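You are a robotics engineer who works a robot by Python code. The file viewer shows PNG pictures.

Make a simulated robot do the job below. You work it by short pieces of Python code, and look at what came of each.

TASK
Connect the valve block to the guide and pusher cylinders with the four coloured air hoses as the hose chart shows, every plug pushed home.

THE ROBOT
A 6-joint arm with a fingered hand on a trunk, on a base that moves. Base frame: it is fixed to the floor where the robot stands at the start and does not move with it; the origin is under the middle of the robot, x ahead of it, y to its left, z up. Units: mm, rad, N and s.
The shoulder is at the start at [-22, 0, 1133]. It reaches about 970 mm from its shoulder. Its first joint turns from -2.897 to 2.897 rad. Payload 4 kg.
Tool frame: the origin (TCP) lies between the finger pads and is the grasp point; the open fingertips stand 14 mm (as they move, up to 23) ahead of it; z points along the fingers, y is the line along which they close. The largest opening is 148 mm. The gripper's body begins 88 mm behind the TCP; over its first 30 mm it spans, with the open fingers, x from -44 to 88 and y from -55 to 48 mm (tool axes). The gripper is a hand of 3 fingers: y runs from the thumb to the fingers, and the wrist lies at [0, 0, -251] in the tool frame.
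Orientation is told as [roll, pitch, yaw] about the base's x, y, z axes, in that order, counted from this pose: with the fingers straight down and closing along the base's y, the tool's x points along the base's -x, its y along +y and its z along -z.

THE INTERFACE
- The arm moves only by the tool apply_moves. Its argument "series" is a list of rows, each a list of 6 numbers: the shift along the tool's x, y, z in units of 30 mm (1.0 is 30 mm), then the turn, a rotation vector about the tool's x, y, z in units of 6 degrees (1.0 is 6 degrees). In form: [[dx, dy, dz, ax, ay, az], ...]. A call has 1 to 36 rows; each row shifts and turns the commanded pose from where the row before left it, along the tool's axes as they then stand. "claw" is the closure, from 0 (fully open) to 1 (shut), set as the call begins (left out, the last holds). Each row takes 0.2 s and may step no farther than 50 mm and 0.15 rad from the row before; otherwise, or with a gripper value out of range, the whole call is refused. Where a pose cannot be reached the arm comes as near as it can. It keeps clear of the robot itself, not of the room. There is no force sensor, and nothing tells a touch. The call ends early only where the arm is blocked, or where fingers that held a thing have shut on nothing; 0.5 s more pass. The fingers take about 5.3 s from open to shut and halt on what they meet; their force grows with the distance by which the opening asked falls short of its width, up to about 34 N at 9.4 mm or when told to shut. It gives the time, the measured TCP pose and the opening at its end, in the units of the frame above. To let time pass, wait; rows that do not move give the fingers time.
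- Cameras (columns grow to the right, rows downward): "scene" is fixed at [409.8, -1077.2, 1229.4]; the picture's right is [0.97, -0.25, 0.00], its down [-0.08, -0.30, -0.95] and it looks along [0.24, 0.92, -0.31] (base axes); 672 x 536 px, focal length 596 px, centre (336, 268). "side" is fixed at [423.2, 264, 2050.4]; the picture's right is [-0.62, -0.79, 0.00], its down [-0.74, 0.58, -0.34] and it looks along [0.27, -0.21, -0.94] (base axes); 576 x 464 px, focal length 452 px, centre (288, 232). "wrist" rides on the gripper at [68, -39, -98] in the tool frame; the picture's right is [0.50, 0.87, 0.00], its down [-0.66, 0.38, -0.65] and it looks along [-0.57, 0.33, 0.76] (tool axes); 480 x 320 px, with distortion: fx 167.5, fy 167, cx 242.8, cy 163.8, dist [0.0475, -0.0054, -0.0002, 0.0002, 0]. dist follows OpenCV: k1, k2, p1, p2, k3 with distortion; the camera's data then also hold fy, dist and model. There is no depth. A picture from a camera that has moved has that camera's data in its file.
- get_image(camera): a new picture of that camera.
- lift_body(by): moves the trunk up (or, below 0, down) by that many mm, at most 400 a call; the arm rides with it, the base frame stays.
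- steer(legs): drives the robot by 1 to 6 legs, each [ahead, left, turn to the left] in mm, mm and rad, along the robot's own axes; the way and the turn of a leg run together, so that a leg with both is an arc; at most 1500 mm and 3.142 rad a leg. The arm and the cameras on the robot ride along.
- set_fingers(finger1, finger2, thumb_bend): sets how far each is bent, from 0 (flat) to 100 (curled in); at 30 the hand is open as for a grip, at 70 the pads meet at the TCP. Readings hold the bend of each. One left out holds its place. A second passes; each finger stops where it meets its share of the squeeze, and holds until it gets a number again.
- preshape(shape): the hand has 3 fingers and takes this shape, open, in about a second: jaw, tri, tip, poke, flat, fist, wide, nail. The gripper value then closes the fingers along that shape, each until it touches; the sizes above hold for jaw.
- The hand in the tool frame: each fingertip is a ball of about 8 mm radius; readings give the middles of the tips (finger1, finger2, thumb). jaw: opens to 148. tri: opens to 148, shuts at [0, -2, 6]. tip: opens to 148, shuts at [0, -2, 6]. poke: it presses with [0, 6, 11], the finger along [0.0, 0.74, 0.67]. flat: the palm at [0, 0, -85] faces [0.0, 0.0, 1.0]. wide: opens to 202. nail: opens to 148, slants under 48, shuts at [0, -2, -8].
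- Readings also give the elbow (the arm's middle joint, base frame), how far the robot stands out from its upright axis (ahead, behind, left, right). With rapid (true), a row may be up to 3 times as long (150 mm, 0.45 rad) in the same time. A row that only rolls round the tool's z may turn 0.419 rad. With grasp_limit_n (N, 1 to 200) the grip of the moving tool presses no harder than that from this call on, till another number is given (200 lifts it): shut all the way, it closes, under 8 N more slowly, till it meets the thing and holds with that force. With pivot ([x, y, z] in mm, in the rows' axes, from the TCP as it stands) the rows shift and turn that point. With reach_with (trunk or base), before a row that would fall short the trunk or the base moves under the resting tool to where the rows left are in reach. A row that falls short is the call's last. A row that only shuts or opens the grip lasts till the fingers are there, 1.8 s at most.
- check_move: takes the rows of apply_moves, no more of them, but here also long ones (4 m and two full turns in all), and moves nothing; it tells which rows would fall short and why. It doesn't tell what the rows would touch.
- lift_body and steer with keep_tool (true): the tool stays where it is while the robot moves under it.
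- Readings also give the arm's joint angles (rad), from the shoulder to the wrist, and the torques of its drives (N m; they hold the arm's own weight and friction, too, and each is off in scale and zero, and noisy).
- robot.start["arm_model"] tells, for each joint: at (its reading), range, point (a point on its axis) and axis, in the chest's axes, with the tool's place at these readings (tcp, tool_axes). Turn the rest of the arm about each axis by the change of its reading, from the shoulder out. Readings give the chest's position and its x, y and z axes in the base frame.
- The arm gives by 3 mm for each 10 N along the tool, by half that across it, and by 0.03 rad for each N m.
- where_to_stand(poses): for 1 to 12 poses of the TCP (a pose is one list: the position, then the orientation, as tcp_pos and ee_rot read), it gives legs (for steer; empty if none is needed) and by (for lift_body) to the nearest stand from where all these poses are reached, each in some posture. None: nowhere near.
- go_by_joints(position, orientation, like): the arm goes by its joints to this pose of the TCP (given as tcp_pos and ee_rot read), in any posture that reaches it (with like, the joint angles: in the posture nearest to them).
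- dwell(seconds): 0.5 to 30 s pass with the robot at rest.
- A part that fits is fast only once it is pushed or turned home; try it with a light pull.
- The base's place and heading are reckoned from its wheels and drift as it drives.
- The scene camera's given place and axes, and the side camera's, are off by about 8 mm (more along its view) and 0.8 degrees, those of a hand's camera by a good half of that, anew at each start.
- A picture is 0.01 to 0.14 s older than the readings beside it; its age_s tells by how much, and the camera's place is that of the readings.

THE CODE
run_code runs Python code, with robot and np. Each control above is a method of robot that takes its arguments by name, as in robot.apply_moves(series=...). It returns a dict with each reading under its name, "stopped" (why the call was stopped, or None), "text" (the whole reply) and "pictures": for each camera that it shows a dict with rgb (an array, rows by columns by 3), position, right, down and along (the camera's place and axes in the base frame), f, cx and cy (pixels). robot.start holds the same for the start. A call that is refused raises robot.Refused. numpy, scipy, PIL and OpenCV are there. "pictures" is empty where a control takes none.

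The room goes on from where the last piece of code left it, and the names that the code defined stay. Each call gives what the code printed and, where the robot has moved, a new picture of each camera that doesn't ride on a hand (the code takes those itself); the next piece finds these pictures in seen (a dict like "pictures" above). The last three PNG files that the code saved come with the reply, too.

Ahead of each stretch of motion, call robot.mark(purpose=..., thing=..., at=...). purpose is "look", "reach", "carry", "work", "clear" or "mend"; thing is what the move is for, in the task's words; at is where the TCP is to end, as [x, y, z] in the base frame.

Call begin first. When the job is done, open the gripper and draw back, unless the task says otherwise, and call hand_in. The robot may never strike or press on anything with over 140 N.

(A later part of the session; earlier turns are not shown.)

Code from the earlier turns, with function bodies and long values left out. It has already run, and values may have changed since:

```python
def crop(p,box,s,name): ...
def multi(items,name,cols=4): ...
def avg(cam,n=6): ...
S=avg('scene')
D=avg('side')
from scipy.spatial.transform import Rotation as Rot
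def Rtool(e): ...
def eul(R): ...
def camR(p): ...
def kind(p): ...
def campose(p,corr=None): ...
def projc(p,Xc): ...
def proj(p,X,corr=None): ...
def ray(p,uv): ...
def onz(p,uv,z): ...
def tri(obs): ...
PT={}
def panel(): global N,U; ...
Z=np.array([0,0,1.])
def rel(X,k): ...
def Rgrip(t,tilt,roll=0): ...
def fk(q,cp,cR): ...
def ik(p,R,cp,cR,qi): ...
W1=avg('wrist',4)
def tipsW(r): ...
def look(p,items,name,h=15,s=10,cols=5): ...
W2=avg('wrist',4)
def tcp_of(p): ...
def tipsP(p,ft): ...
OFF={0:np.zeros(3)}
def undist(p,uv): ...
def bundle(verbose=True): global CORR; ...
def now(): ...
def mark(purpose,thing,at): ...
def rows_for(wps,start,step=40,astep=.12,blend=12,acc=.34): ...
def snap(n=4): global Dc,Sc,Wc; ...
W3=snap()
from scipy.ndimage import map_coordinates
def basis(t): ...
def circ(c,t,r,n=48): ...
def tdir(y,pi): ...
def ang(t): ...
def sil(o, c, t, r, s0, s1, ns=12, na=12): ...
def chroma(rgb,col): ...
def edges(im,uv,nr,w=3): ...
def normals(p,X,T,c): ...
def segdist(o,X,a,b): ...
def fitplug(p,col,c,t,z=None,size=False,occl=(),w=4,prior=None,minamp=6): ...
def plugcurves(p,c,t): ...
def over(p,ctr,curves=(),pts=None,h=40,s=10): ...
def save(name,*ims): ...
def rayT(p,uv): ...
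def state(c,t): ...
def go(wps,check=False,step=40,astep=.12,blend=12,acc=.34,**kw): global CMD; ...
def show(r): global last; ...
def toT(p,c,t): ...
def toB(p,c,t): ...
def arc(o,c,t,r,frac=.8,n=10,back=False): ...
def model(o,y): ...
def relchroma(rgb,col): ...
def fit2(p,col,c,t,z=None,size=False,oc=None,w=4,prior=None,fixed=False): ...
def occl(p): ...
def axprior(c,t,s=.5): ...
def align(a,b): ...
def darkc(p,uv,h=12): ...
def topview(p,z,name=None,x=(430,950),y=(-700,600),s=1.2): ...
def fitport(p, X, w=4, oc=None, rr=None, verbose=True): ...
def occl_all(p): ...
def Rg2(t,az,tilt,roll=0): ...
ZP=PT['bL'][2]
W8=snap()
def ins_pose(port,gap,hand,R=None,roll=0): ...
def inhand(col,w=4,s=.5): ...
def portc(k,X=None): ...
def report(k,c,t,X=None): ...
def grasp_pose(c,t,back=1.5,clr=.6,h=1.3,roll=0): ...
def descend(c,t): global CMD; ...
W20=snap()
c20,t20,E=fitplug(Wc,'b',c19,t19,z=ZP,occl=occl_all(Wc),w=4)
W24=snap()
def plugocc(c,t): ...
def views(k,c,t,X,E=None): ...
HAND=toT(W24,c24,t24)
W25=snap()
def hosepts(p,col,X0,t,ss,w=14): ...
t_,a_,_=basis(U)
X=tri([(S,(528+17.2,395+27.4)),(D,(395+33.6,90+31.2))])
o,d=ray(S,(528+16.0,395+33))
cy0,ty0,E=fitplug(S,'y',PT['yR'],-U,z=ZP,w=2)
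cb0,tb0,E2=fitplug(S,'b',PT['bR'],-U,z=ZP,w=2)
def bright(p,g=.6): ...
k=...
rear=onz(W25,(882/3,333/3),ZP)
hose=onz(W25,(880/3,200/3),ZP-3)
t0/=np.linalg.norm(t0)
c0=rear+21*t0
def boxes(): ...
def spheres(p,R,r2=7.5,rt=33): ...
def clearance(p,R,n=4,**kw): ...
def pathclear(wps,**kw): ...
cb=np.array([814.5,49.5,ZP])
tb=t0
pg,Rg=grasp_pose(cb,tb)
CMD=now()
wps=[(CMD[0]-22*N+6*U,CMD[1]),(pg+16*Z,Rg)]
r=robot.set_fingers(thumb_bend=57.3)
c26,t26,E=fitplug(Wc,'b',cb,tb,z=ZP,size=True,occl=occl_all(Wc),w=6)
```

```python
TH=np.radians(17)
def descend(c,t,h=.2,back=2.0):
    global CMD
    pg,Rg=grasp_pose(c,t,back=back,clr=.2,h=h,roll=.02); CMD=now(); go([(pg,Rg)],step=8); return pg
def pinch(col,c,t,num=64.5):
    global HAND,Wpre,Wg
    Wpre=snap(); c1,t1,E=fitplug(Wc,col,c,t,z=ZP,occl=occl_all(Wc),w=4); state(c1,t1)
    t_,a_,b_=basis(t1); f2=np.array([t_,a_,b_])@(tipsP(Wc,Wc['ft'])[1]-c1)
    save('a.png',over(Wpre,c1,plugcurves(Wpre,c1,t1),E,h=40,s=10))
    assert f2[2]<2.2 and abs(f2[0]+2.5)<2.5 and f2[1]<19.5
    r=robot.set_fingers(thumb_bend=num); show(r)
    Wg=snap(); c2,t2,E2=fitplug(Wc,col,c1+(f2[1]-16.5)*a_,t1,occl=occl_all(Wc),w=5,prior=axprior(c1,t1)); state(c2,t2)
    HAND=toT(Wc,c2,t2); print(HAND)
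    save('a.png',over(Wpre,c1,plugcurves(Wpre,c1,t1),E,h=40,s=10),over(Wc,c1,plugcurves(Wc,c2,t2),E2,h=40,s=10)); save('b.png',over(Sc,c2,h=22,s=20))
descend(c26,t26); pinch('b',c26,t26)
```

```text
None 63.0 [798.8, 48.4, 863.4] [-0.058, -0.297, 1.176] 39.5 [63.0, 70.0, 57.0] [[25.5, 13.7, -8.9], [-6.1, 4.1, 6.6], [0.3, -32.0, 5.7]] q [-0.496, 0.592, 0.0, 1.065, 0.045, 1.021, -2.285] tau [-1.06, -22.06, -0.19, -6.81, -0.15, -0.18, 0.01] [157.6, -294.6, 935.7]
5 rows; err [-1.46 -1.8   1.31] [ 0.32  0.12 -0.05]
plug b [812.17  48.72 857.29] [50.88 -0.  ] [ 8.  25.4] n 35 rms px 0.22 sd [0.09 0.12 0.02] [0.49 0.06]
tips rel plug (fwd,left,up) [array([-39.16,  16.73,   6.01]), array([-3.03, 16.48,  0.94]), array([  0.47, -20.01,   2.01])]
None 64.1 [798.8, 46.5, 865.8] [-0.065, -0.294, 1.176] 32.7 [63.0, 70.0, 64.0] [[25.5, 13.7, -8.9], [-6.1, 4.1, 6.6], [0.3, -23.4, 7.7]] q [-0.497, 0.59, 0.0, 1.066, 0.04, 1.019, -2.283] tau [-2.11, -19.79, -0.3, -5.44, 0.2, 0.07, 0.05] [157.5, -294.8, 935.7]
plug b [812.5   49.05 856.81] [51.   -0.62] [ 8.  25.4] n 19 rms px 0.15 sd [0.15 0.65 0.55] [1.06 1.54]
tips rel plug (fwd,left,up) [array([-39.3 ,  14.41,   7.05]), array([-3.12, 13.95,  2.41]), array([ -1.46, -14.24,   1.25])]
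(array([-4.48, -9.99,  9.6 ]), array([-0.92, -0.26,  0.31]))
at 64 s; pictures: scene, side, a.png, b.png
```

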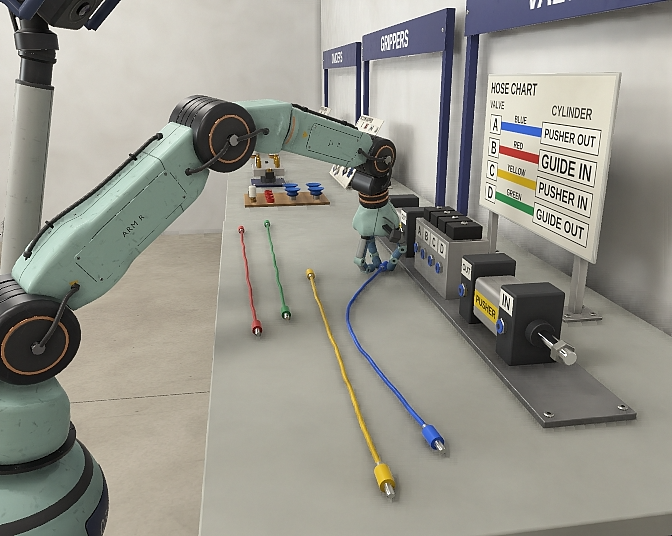

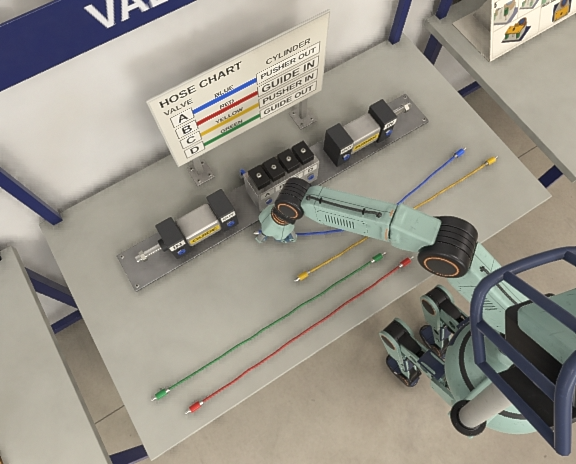

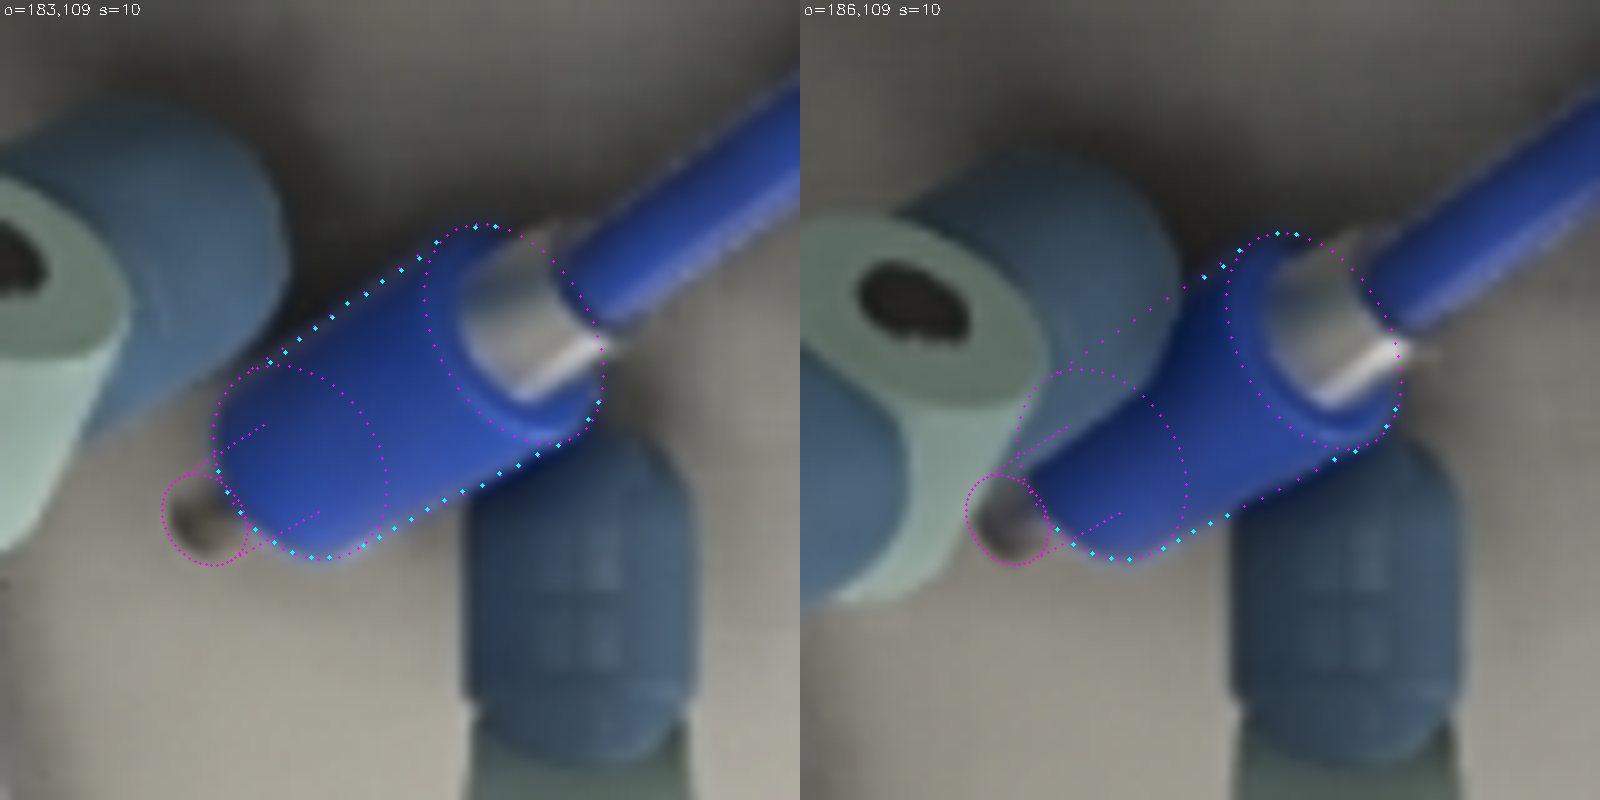

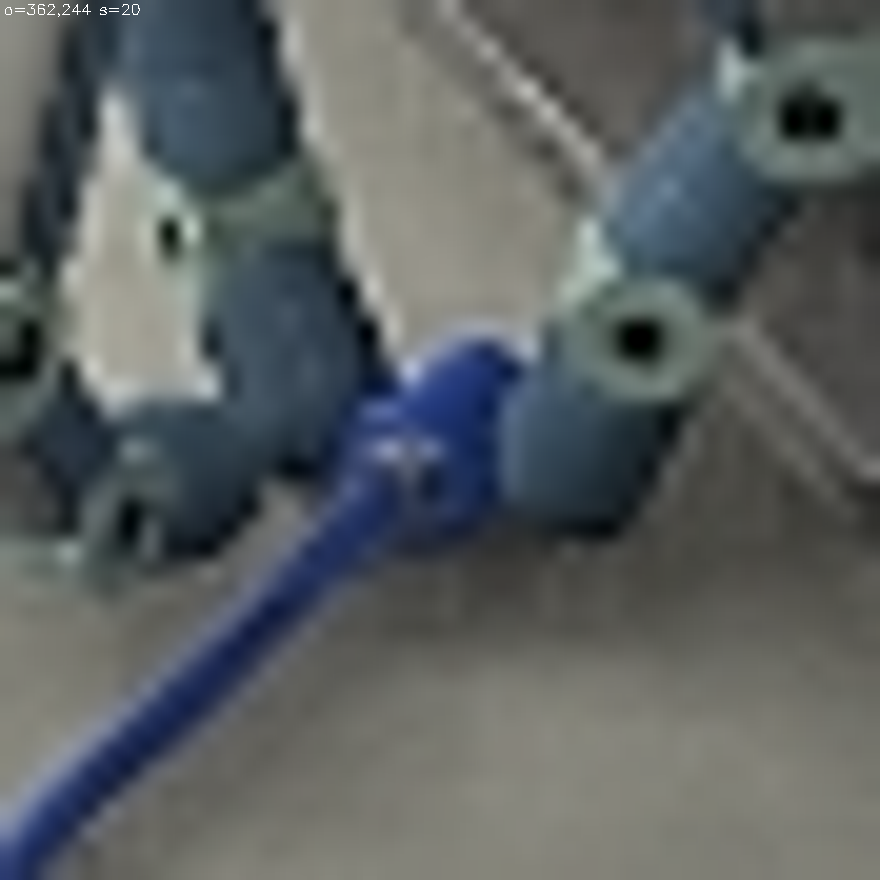

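```python
pi_,Ri=ins_pose(PT['A'],5,HAND)
mark('carry','blue hose plug',pi_)
go([(CMD[0]+11*Z,CMD[1])],step=5)
W27=snap(); c27,t27,E=inhand('b',w=6)
save('a.png',over(Wg,toB(Wg,*HAND)[0],h=40,s=10),over(Wc,toB(Wc,*HAND)[0],plugcurves(Wc,c27,t27),E,h=40,s=10))
```

```text
None 65.6 [800.1, 48.5, 872.6] [-0.057, -0.297, 1.174] 32.6 [63.0, 70.0, 64.0] [[25.5, 13.7, -8.9], [-6.1, 4.1, 6.6], [-0.3, -23.2, 8.2]] q [-0.497, 0.59, 0.0, 1.042, 0.044, 1.047, -2.281] tau [-1.6, -23.21, -0.04, -8.21, 0.08, -0.23, 0.0] [157.8, -294.5, 935.7]
5 rows; err [-0.   -1.83  0.84] [ 0.23  0.11 -0.08]
plug b [811.65  51.02 865.69] [52.48  0.43] [ 8.  25.4] n 19 rms px 0.14 sd [0.15 0.66 0.56] [1.04 1.7 ]
tips rel plug (fwd,left,up) [array([-39.25,  14.84,   8.47]), array([-3.19, 13.56,  3.09]), array([ -1.56, -14.3 ,   1.46])]
in hand (array([-4.85, -9.64, 10.27]), array([-0.93, -0.24,  0.29]))
at 66 s; pictures: scene, side, a.png
```

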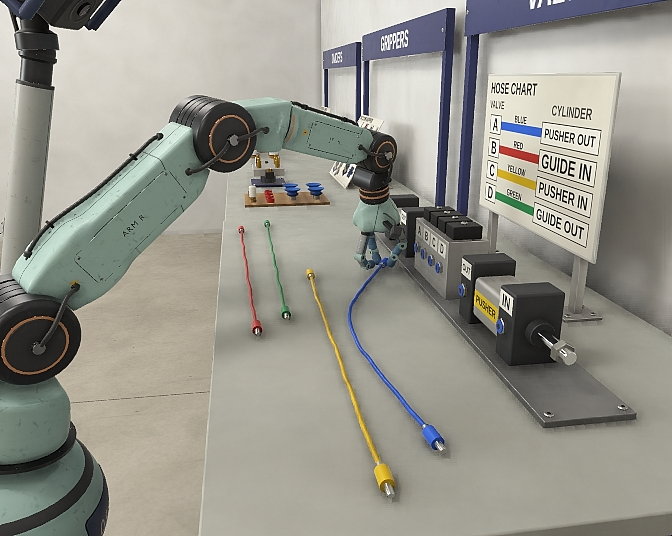

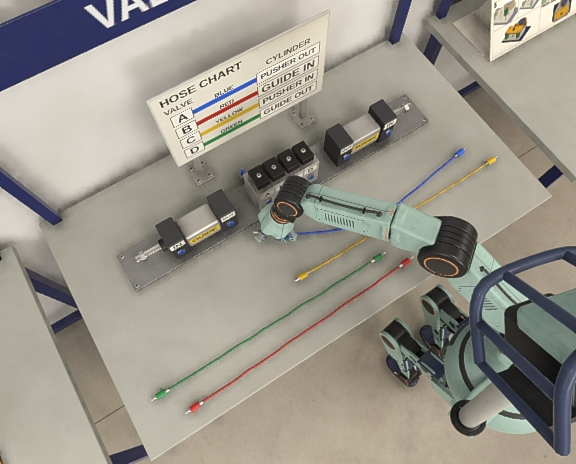

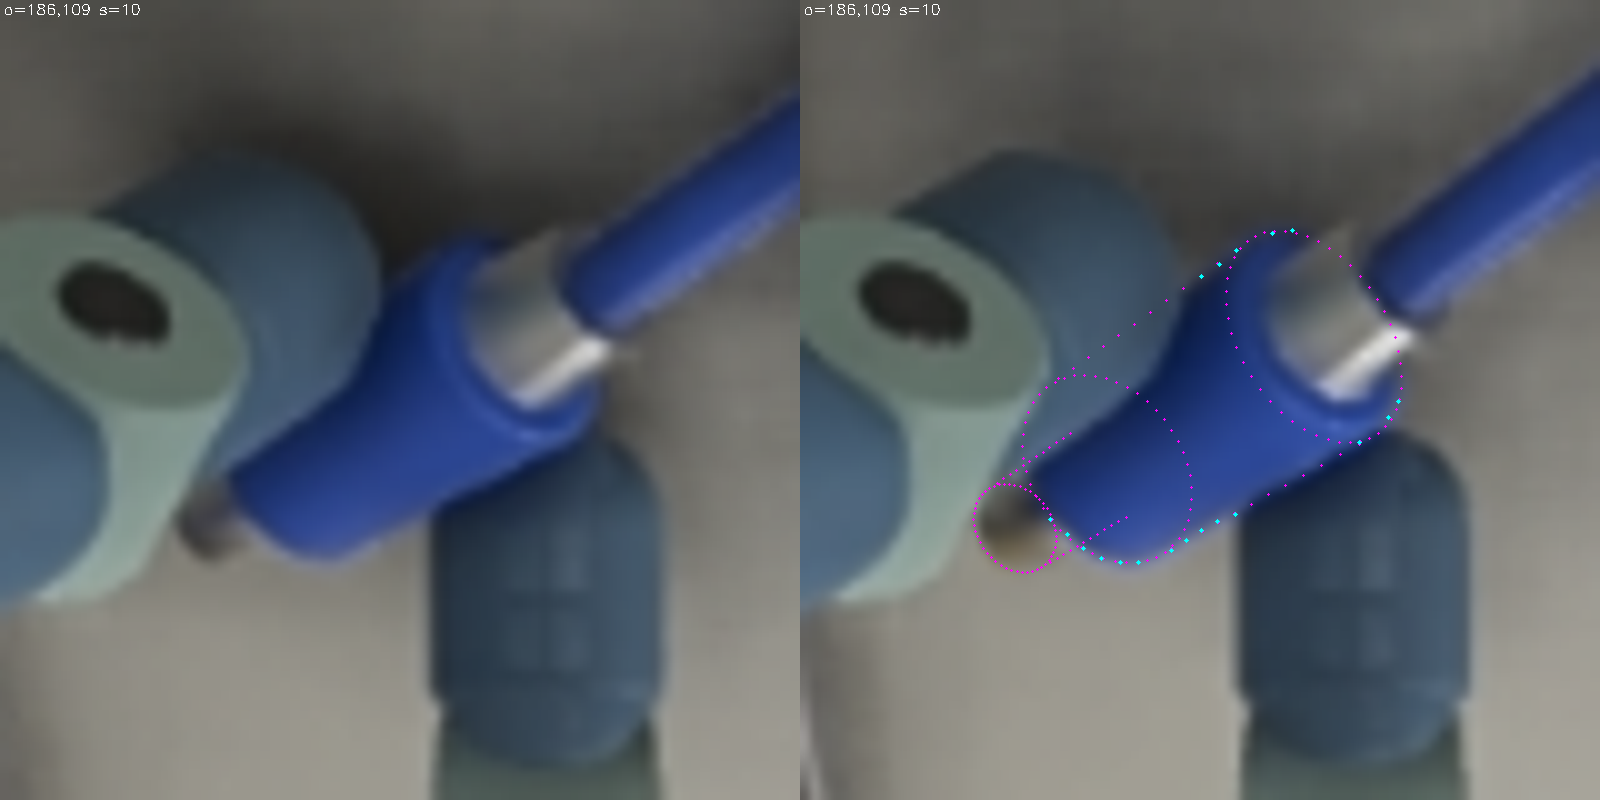

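```python
HAND=toT(W27,c27,t27)
r=robot.set_fingers(thumb_bend=64.7); show(r)
W28=snap(); c28,t28,E=inhand('b',w=6)
save('a.png',over(W27,toB(W27,*HAND)[0],h=40,s=10),over(Wc,toB(Wc,*HAND)[0],plugcurves(Wc,c28,t28),E,h=40,s=10))
```

```text
None 66.5 [800.1, 48.5, 872.5] [-0.057, -0.295, 1.176] 26.6 [63.0, 67.0, 64.0] [[25.5, 13.7, -8.9], [-9.7, 7.5, 7.9], [0.3, -17.4, 4.1]] q [-0.497, 0.59, 0.0, 1.042, 0.044, 1.047, -2.281] tau [-1.63, -23.0, -0.2, -8.29, 0.14, -0.32, 0.01] [157.8, -294.6, 935.7]
plug b [808.79  53.47 865.2 ] [41.61  2.03] [ 8.  25.4] n 19 rms px 0.13 sd [0.13 0.54 0.44] [1.66 1.83]
tips rel plug (fwd,left,up) [array([-40.59,   3.43,  10.  ]), array([-3.06, 13.66,  3.16]), array([ -2.28, -13.35,   5.32])]
in hand (array([-5.87, -6.03, 10.75]), array([-0.87, -0.42,  0.25]))
at 67 s; pictures: scene, side, a.png
```

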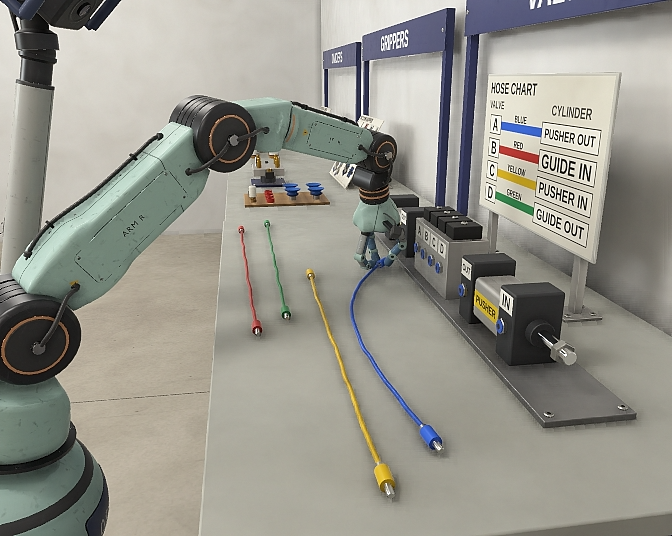

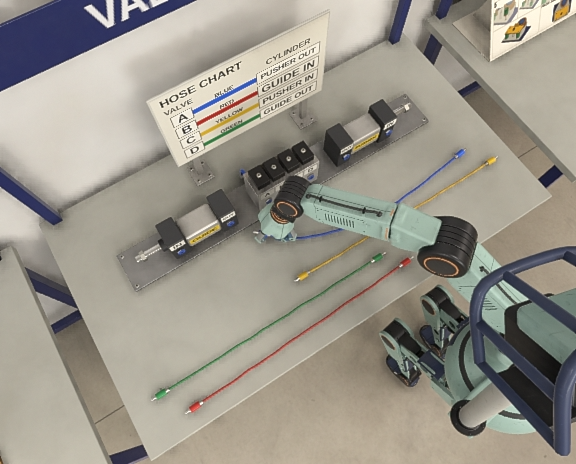

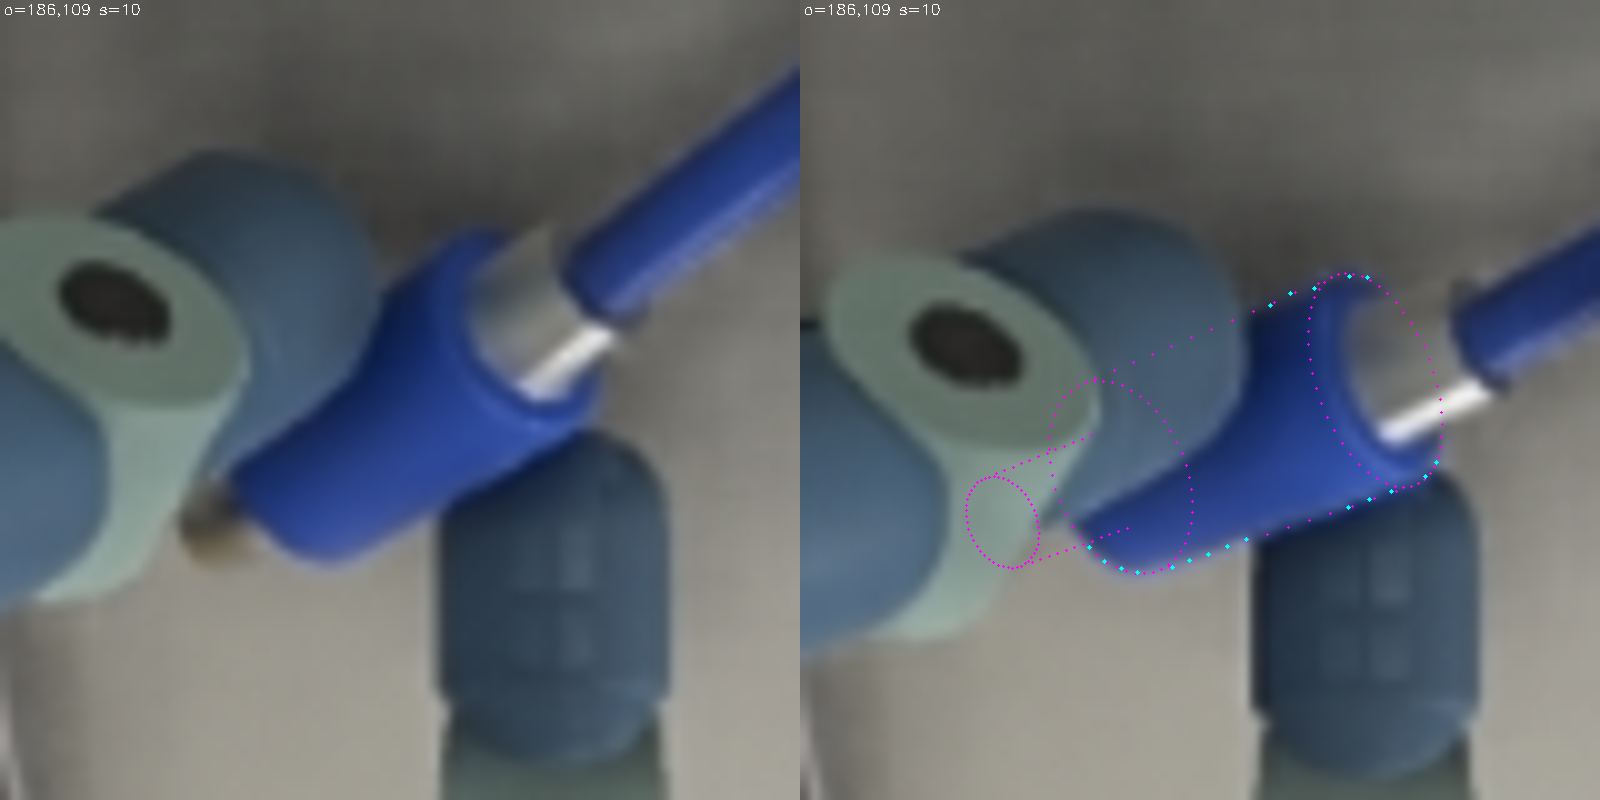

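```python
HAND=toT(W28,c28,t28)
CMD=now(); Rr=Rot.from_rotvec(t28*.07).as_matrix()
pn=c28+Rr@(CMD[0]-c28)+(ZP-c28[2]-6)*Z
mark('mend','blue hose plug',pn)
go([(pn,Rr@CMD[1])],step=5)
W29=snap(); c29,t29,E=inhand('b',w=6)
save('a.png',over(W28,toB(W28,*HAND)[0],h=40,s=10),over(Wc,toB(Wc,*HAND)[0],plugcurves(Wc,c29,t29),E,h=40,s=10)); save('b.png',over(Sc,c29,plugcurves(Sc,c29,t29),h=22,s=20))
```

```text
None 68.7 [798.1, 48.2, 866.9] [0.005, -0.331, 1.157] 31.1 [63.0, 71.0, 64.0] [[25.5, 13.7, -8.9], [-5.3, 5.2, 3.9], [0.0, -21.6, 6.7]] q [-0.469, 0.604, 0.0, 1.037, 0.133, 1.052, -2.334] tau [0.19, -17.33, -0.21, -4.5, -0.7, -0.3, 0.08] [156.0, -294.0, 935.5]
5 rows; err [-0.78  0.78  7.66] [ 0.23 -0.44 -0.07]
plug b [806.45  54.56 857.39] [41.07 -0.92] [ 8.  25.4] n 15 rms px 0.1 sd [0.16 0.67 0.51] [1.88 1.87]
tips rel plug (fwd,left,up) [array([-41.13,   1.5 ,   7.96]), array([-7.37,  8.  ,  6.35]), array([  0.4 , -17.98,   2.04])]
in hand (array([-6.2 , -5.16, 11.02]), array([-0.85, -0.43,  0.31]))
at 70 s; pictures: scene, side, a.png, b.png
```

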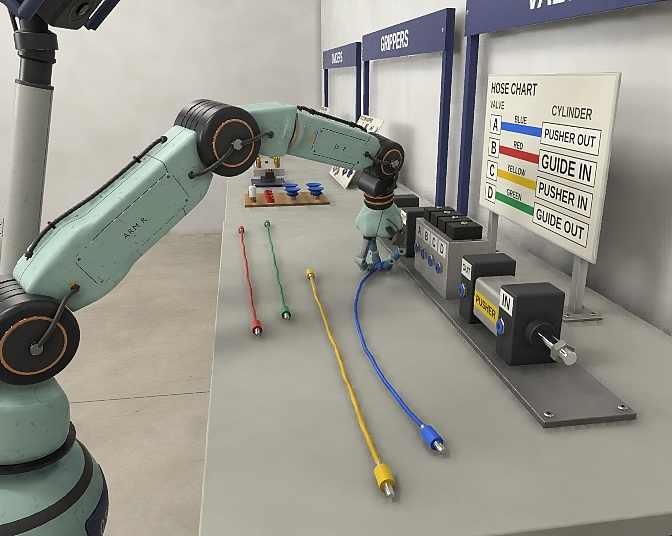

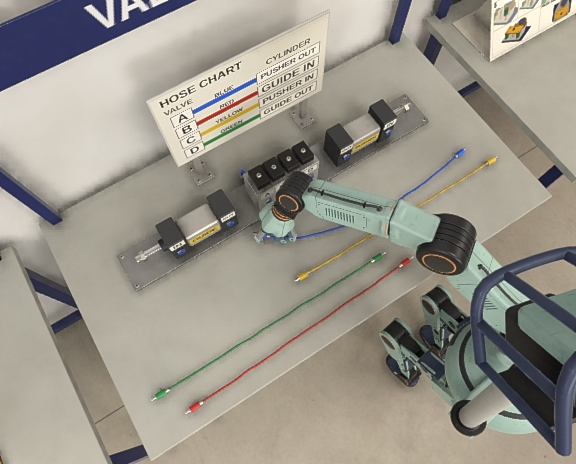

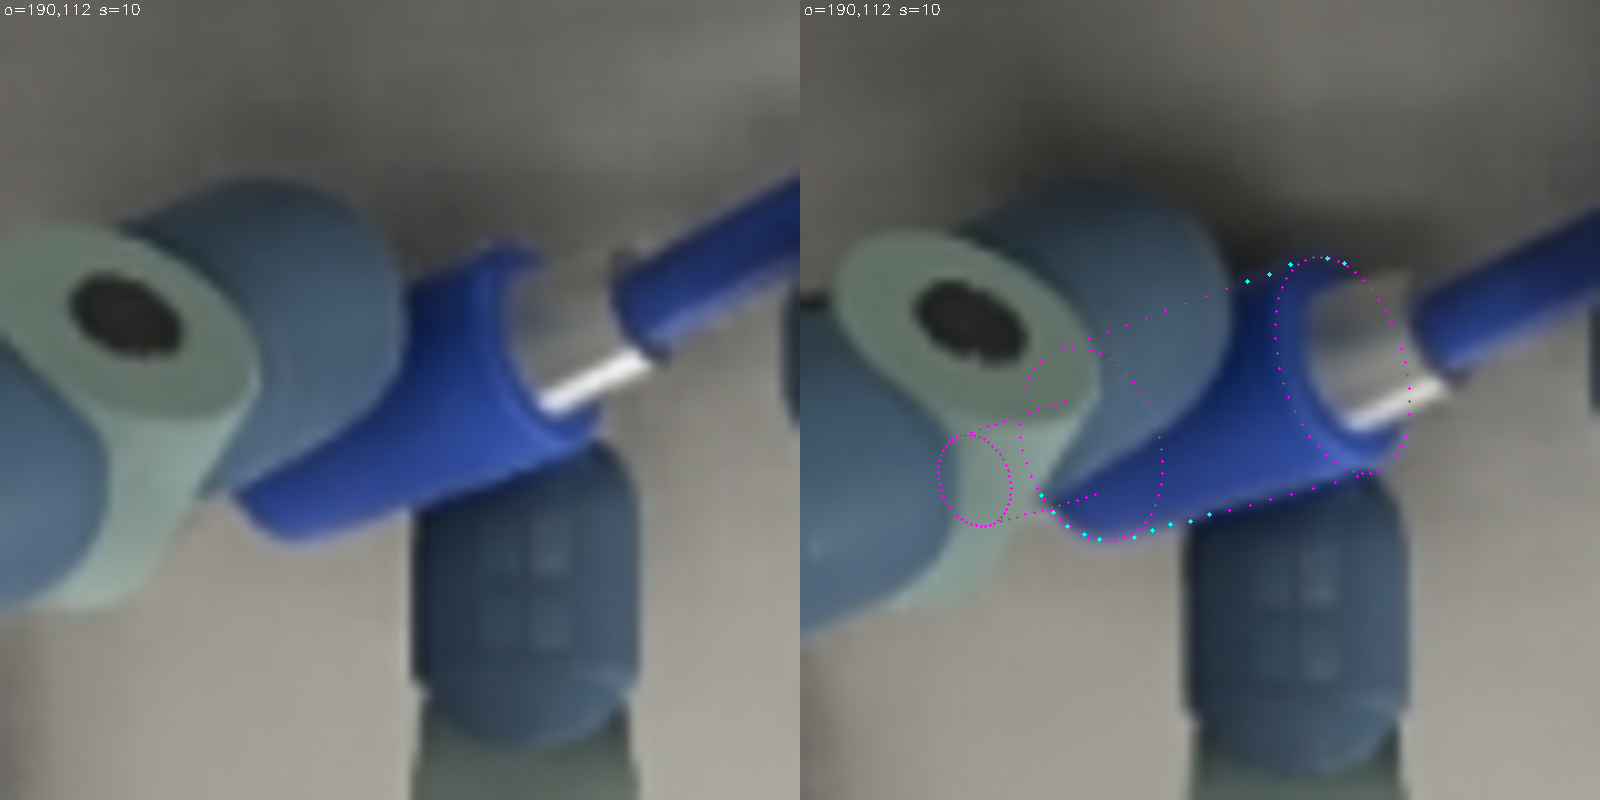

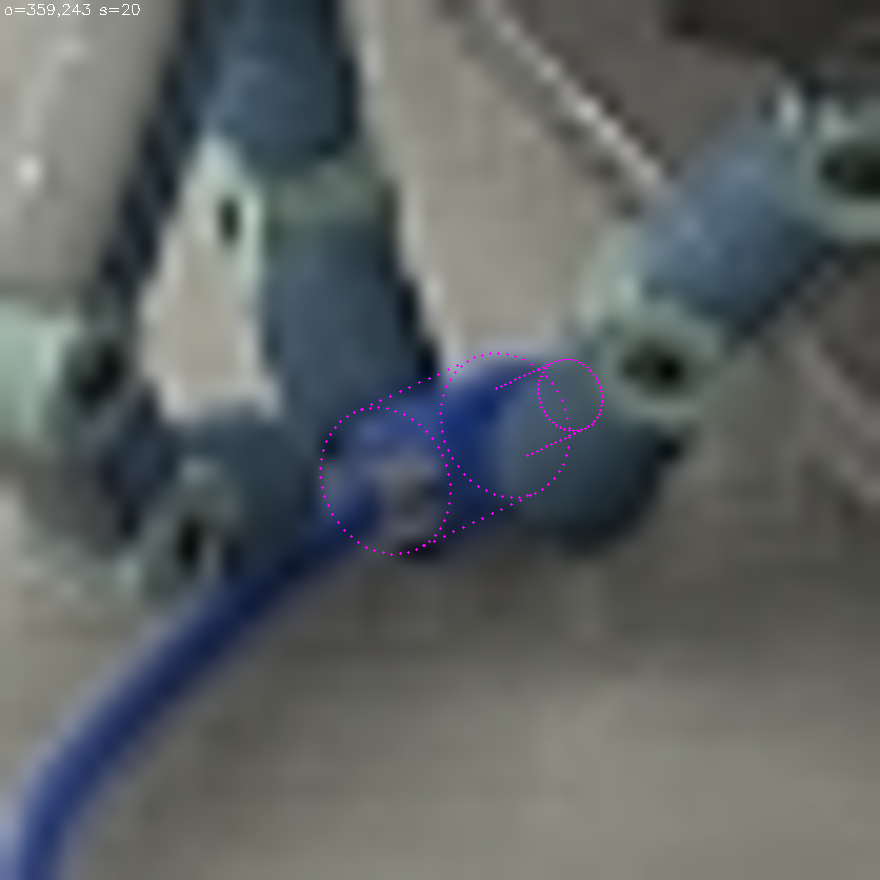

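```python
go([(CMD[0]+9*Z,CMD[1])],step=6,grasp_limit_n=200)
r=robot.set_fingers(thumb_bend=57.5); show(r)
W30=snap(); c30,t30,E=fitplug(Wc,'b',c29+[3,-3,0],tdir(np.radians(47),0),z=ZP,occl=occl_all(Wc),w=8); c30,t30,E=fitplug(Wc,'b',c30,t30,z=ZP,occl=occl_all(Wc),w=5); state(c30,t30)
save('a.png',over(Wc,c30,plugcurves(Wc,c30,t30),E,h=50,s=8),over(Sc,c30,h=20,s=20))
```

```text
None 71.2 [800.6, 47.7, 869.1] [0.008, -0.327, 1.156] 34.9 [63.0, 72.0, 62.0] [[24.9, 15.1, -7.7], [-6.5, -0.3, 3.8], [0.4, -25.9, 7.1]] q [-0.469, 0.611, 0.0, 1.016, 0.133, 1.073, -2.33] tau [-1.35, -23.22, -0.33, -8.22, 0.23, -0.27, -0.03] [158.5, -292.9, 935.8]
4 rows; err [0.06 2.19 0.71] [ 0.15 -0.   -0.06]
None 72.1 [800.8, 47.9, 870.5] [0.008, -0.327, 1.156] 39.2 [63.0, 72.0, 58.0] [[24.9, 15.1, -7.7], [-6.5, -0.3, 3.8], [-0.6, -31.1, 6.4]] q [-0.468, 0.609, 0.0, 1.016, 0.133, 1.073, -2.332] tau [-1.3, -23.33, -0.15, -8.03, 0.27, -0.21, -0.03] [158.5, -293.0, 935.8]
plug b [812.75  55.8  857.29] [3.92 0.  ] [ 8.  25.4] n 17 rms px 1.11 sd [0.25 0.35 0.02] [3.08 0.06]
plug b [812.63  55.12 857.29] [10.92 -0.  ] [ 8.  25.4] n 18 rms px 1.14 sd [0.24 0.21 0.02] [1.54 0.06]
tips rel plug (fwd,left,up) [array([-40.8 , -17.74,  11.01]), array([-9.17,  1.08, 10.08]), array([ 13.48, -20.28,   5.5 ])]
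at 72 s; pictures: scene, side, a.png
```

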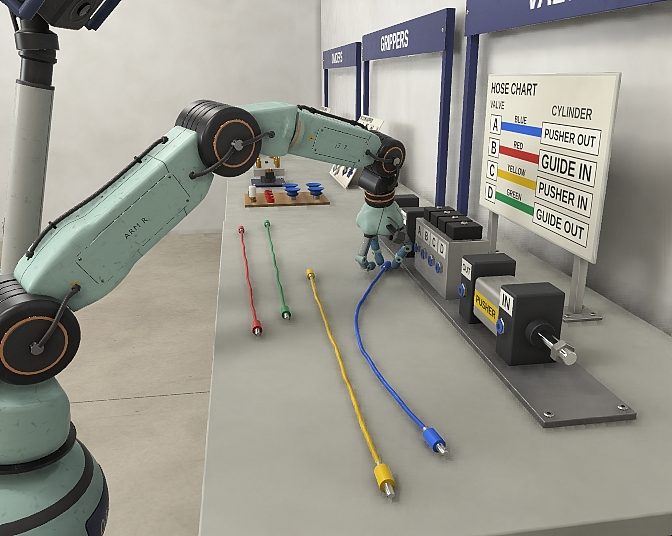

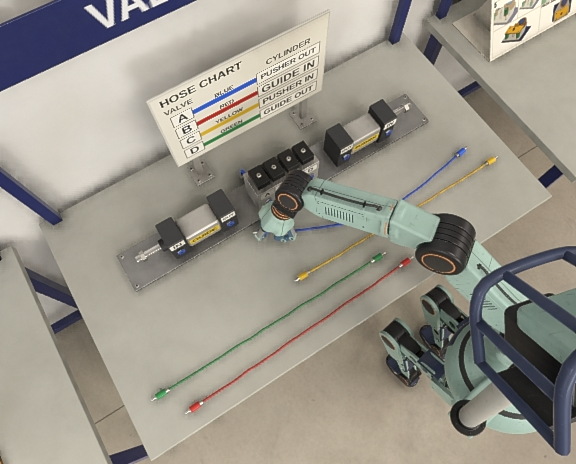

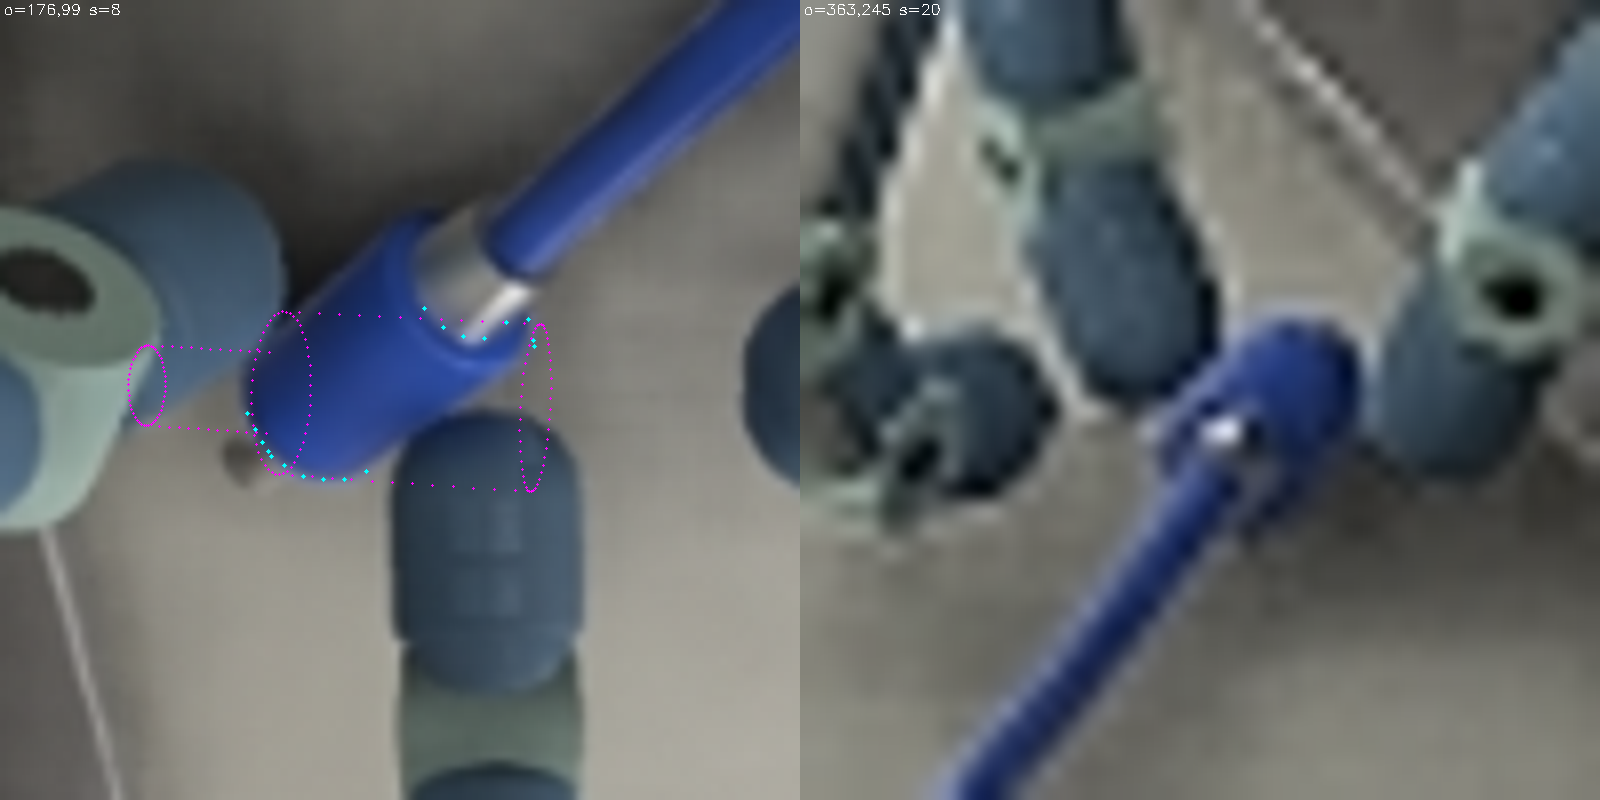

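```python
c0=onz(Wc,(176+390/8,99+345/8),ZP); t0=onz(Wc,(176+255/8,99+452/8),ZP)-onz(Wc,(176+505/8,99+250/8),ZP); t0/=np.linalg.norm(t0)
c30,t30,E=fitplug(Wc,'b',c0,t0,z=ZP,occl=occl_all(Wc),w=4); state(c30,t30)
r=robot.set_fingers(finger2=70.3,thumb_bend=57.5); show(r)
W31=snap(); c31,t31,E=fitplug(Wc,'b',c30,t30,z=ZP,occl=occl_all(Wc),w=4); state(c31,t31)
save('a.png',over(Wc,c31,plugcurves(Wc,c31,t31),E,h=50,s=8),over(Sc,c30,h=20,s=20))
```

```text
plug b [814.81  48.09 857.29] [56.21 -0.01] [ 8.  25.4] n 27 rms px 0.35 sd [0.11 0.16 0.02] [0.6  0.06]
tips rel plug (fwd,left,up) [array([-36.68,  22.24,  11.  ]), array([-1.06, 13.  , 10.08]), array([ -0.3 , -18.12,   5.5 ])]
None 73.0 [800.7, 48.0, 870.4] [0.008, -0.327, 1.156] 39.8 [63.0, 70.0, 58.0] [[24.9, 15.1, -7.7], [-7.0, 3.1, 5.9], [0.1, -31.6, 6.5]] q [-0.468, 0.609, 0.0, 1.016, 0.133, 1.073, -2.332] tau [-1.6, -23.36, -0.2, -7.86, 0.19, -0.29, 0.0] [158.5, -293.0, 935.8]
plug b [814.83  48.06 857.29] [56.21 -0.  ] [ 8.  25.4] n 32 rms px 0.28 sd [0.1  0.15 0.02] [0.55 0.06]
tips rel plug (fwd,left,up) [array([-36.57,  22.49,  10.91]), array([-0.42, 16.81,  8.17]), array([ -0.73, -18.48,   5.07])]
at 73 s; pictures: scene, side, a.png
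```

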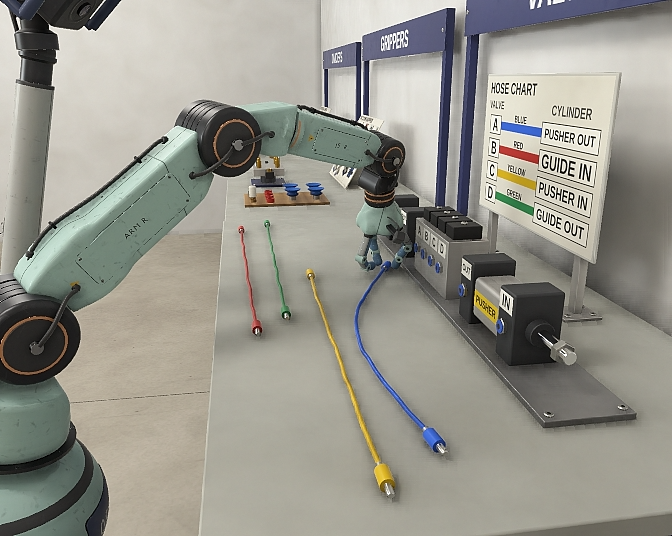

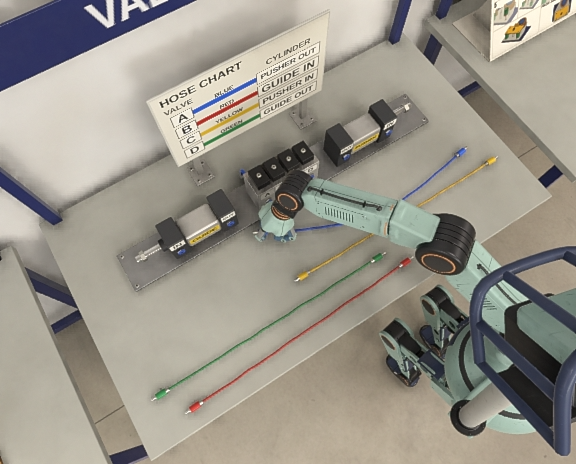

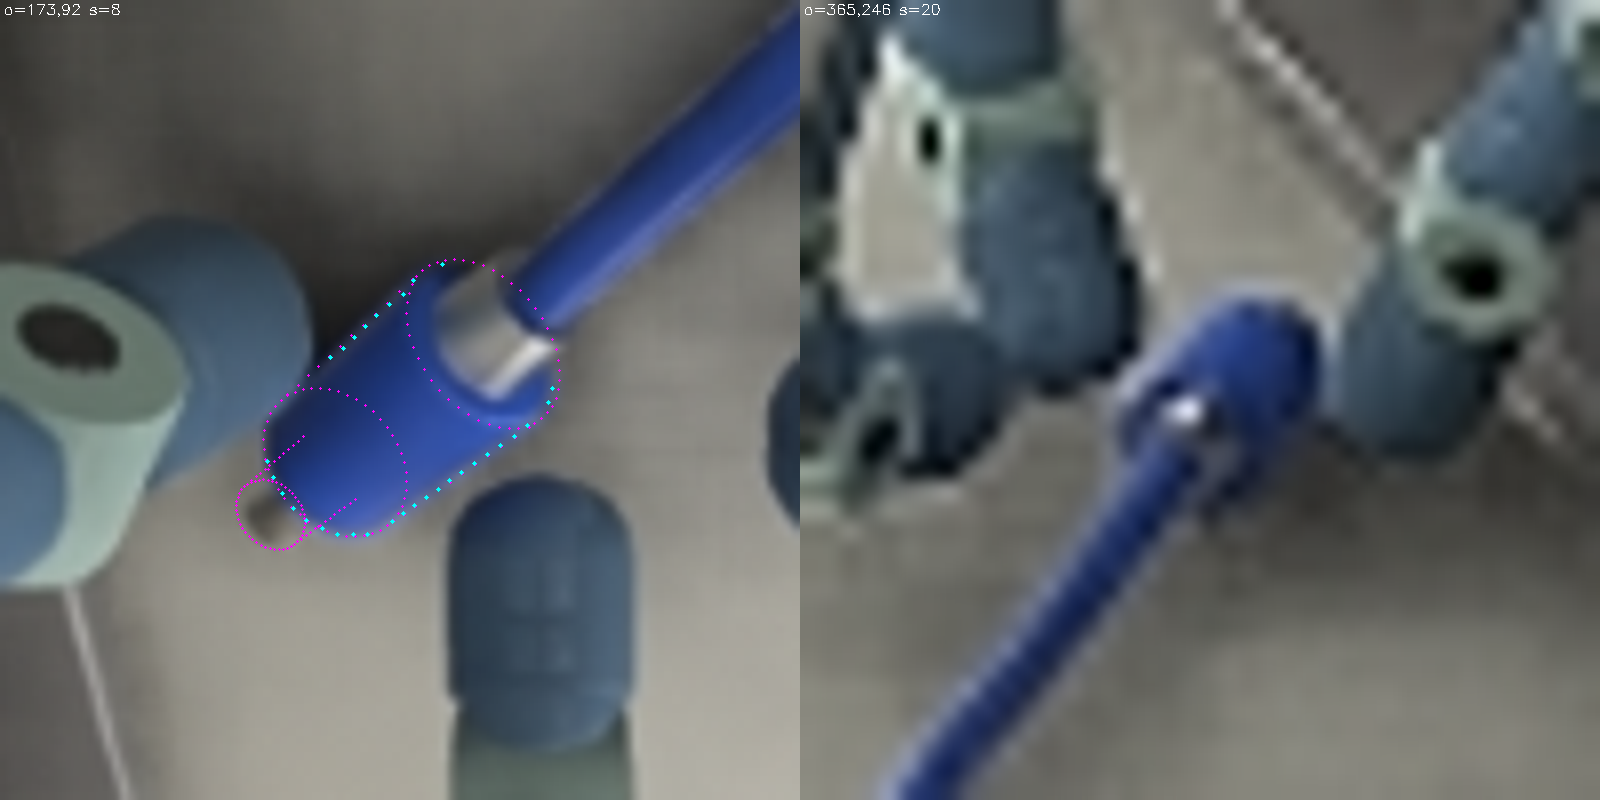

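```python
TH=np.radians(16)
def descend(c,t,h=.6,back=2.0):
    global CMD
    pg,Rg=grasp_pose(c,t,back=back,clr=-.2,h=h,roll=-.015); CMD=now(); go([(pg,Rg)],step=8); return pg
mark('mend','blue hose plug',grasp_pose(c31,t31)[0])
descend(c31,t31); pinch('b',c31,t31,num=63)
```

```text
None 74.1 [800.4, 47.5, 864.4] [-0.093, -0.264, 1.279] 39.8 [63.0, 70.0, 58.0] [[24.9, 15.1, -7.7], [-7.0, 3.5, 5.2], [0.1, -31.6, 6.5]] q [-0.504, 0.606, 0.0, 1.037, 0.014, 1.049, -2.361] tau [-1.63, -23.22, -0.22, -7.65, 0.0, -0.3, 0.04] [158.4, -292.9, 935.8]
3 rows; err [-1.15  1.2   0.56] [-0.18 -0.16  0.08]
plug b [815.89  49.   857.29] [56.16 -0.  ] [ 8.  25.4] n 28 rms px 0.19 sd [0.11 0.15 0.02] [0.49 0.06]
tips rel plug (fwd,left,up) [array([-38.87,  20.01,   5.2 ]), array([-2.76, 17.68,  2.15]), array([  0.42, -18.01,   2.36])]
None 75.4 [800.1, 47.2, 864.7] [-0.093, -0.264, 1.276] 30.7 [63.0, 69.0, 63.0] [[24.9, 15.1, -7.7], [-7.4, 5.4, 6.1], [-0.1, -20.8, 6.5]] q [-0.503, 0.606, 0.0, 1.038, 0.016, 1.049, -2.361] tau [-1.53, -21.66, -0.38, -7.25, -0.01, -0.42, 0.01] [158.2, -293.0, 935.8]
plug b [813.33  51.58 857.35] [50.75 -1.63] [ 8.  25.4] n 21 rms px 0.15 sd [0.14 0.81 0.7 ] [1.32 1.69]
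tips rel plug (fwd,left,up) [array([-41.36,  12.93,   4.54]), array([-5.17, 15.92,  1.59]), array([ -2.25, -11.13,   1.85])]
(array([ -5.67, -11.06,   9.04]), array([-0.89, -0.35,  0.3 ]))
at 76 s; pictures: scene, side, a.png, b.png
```

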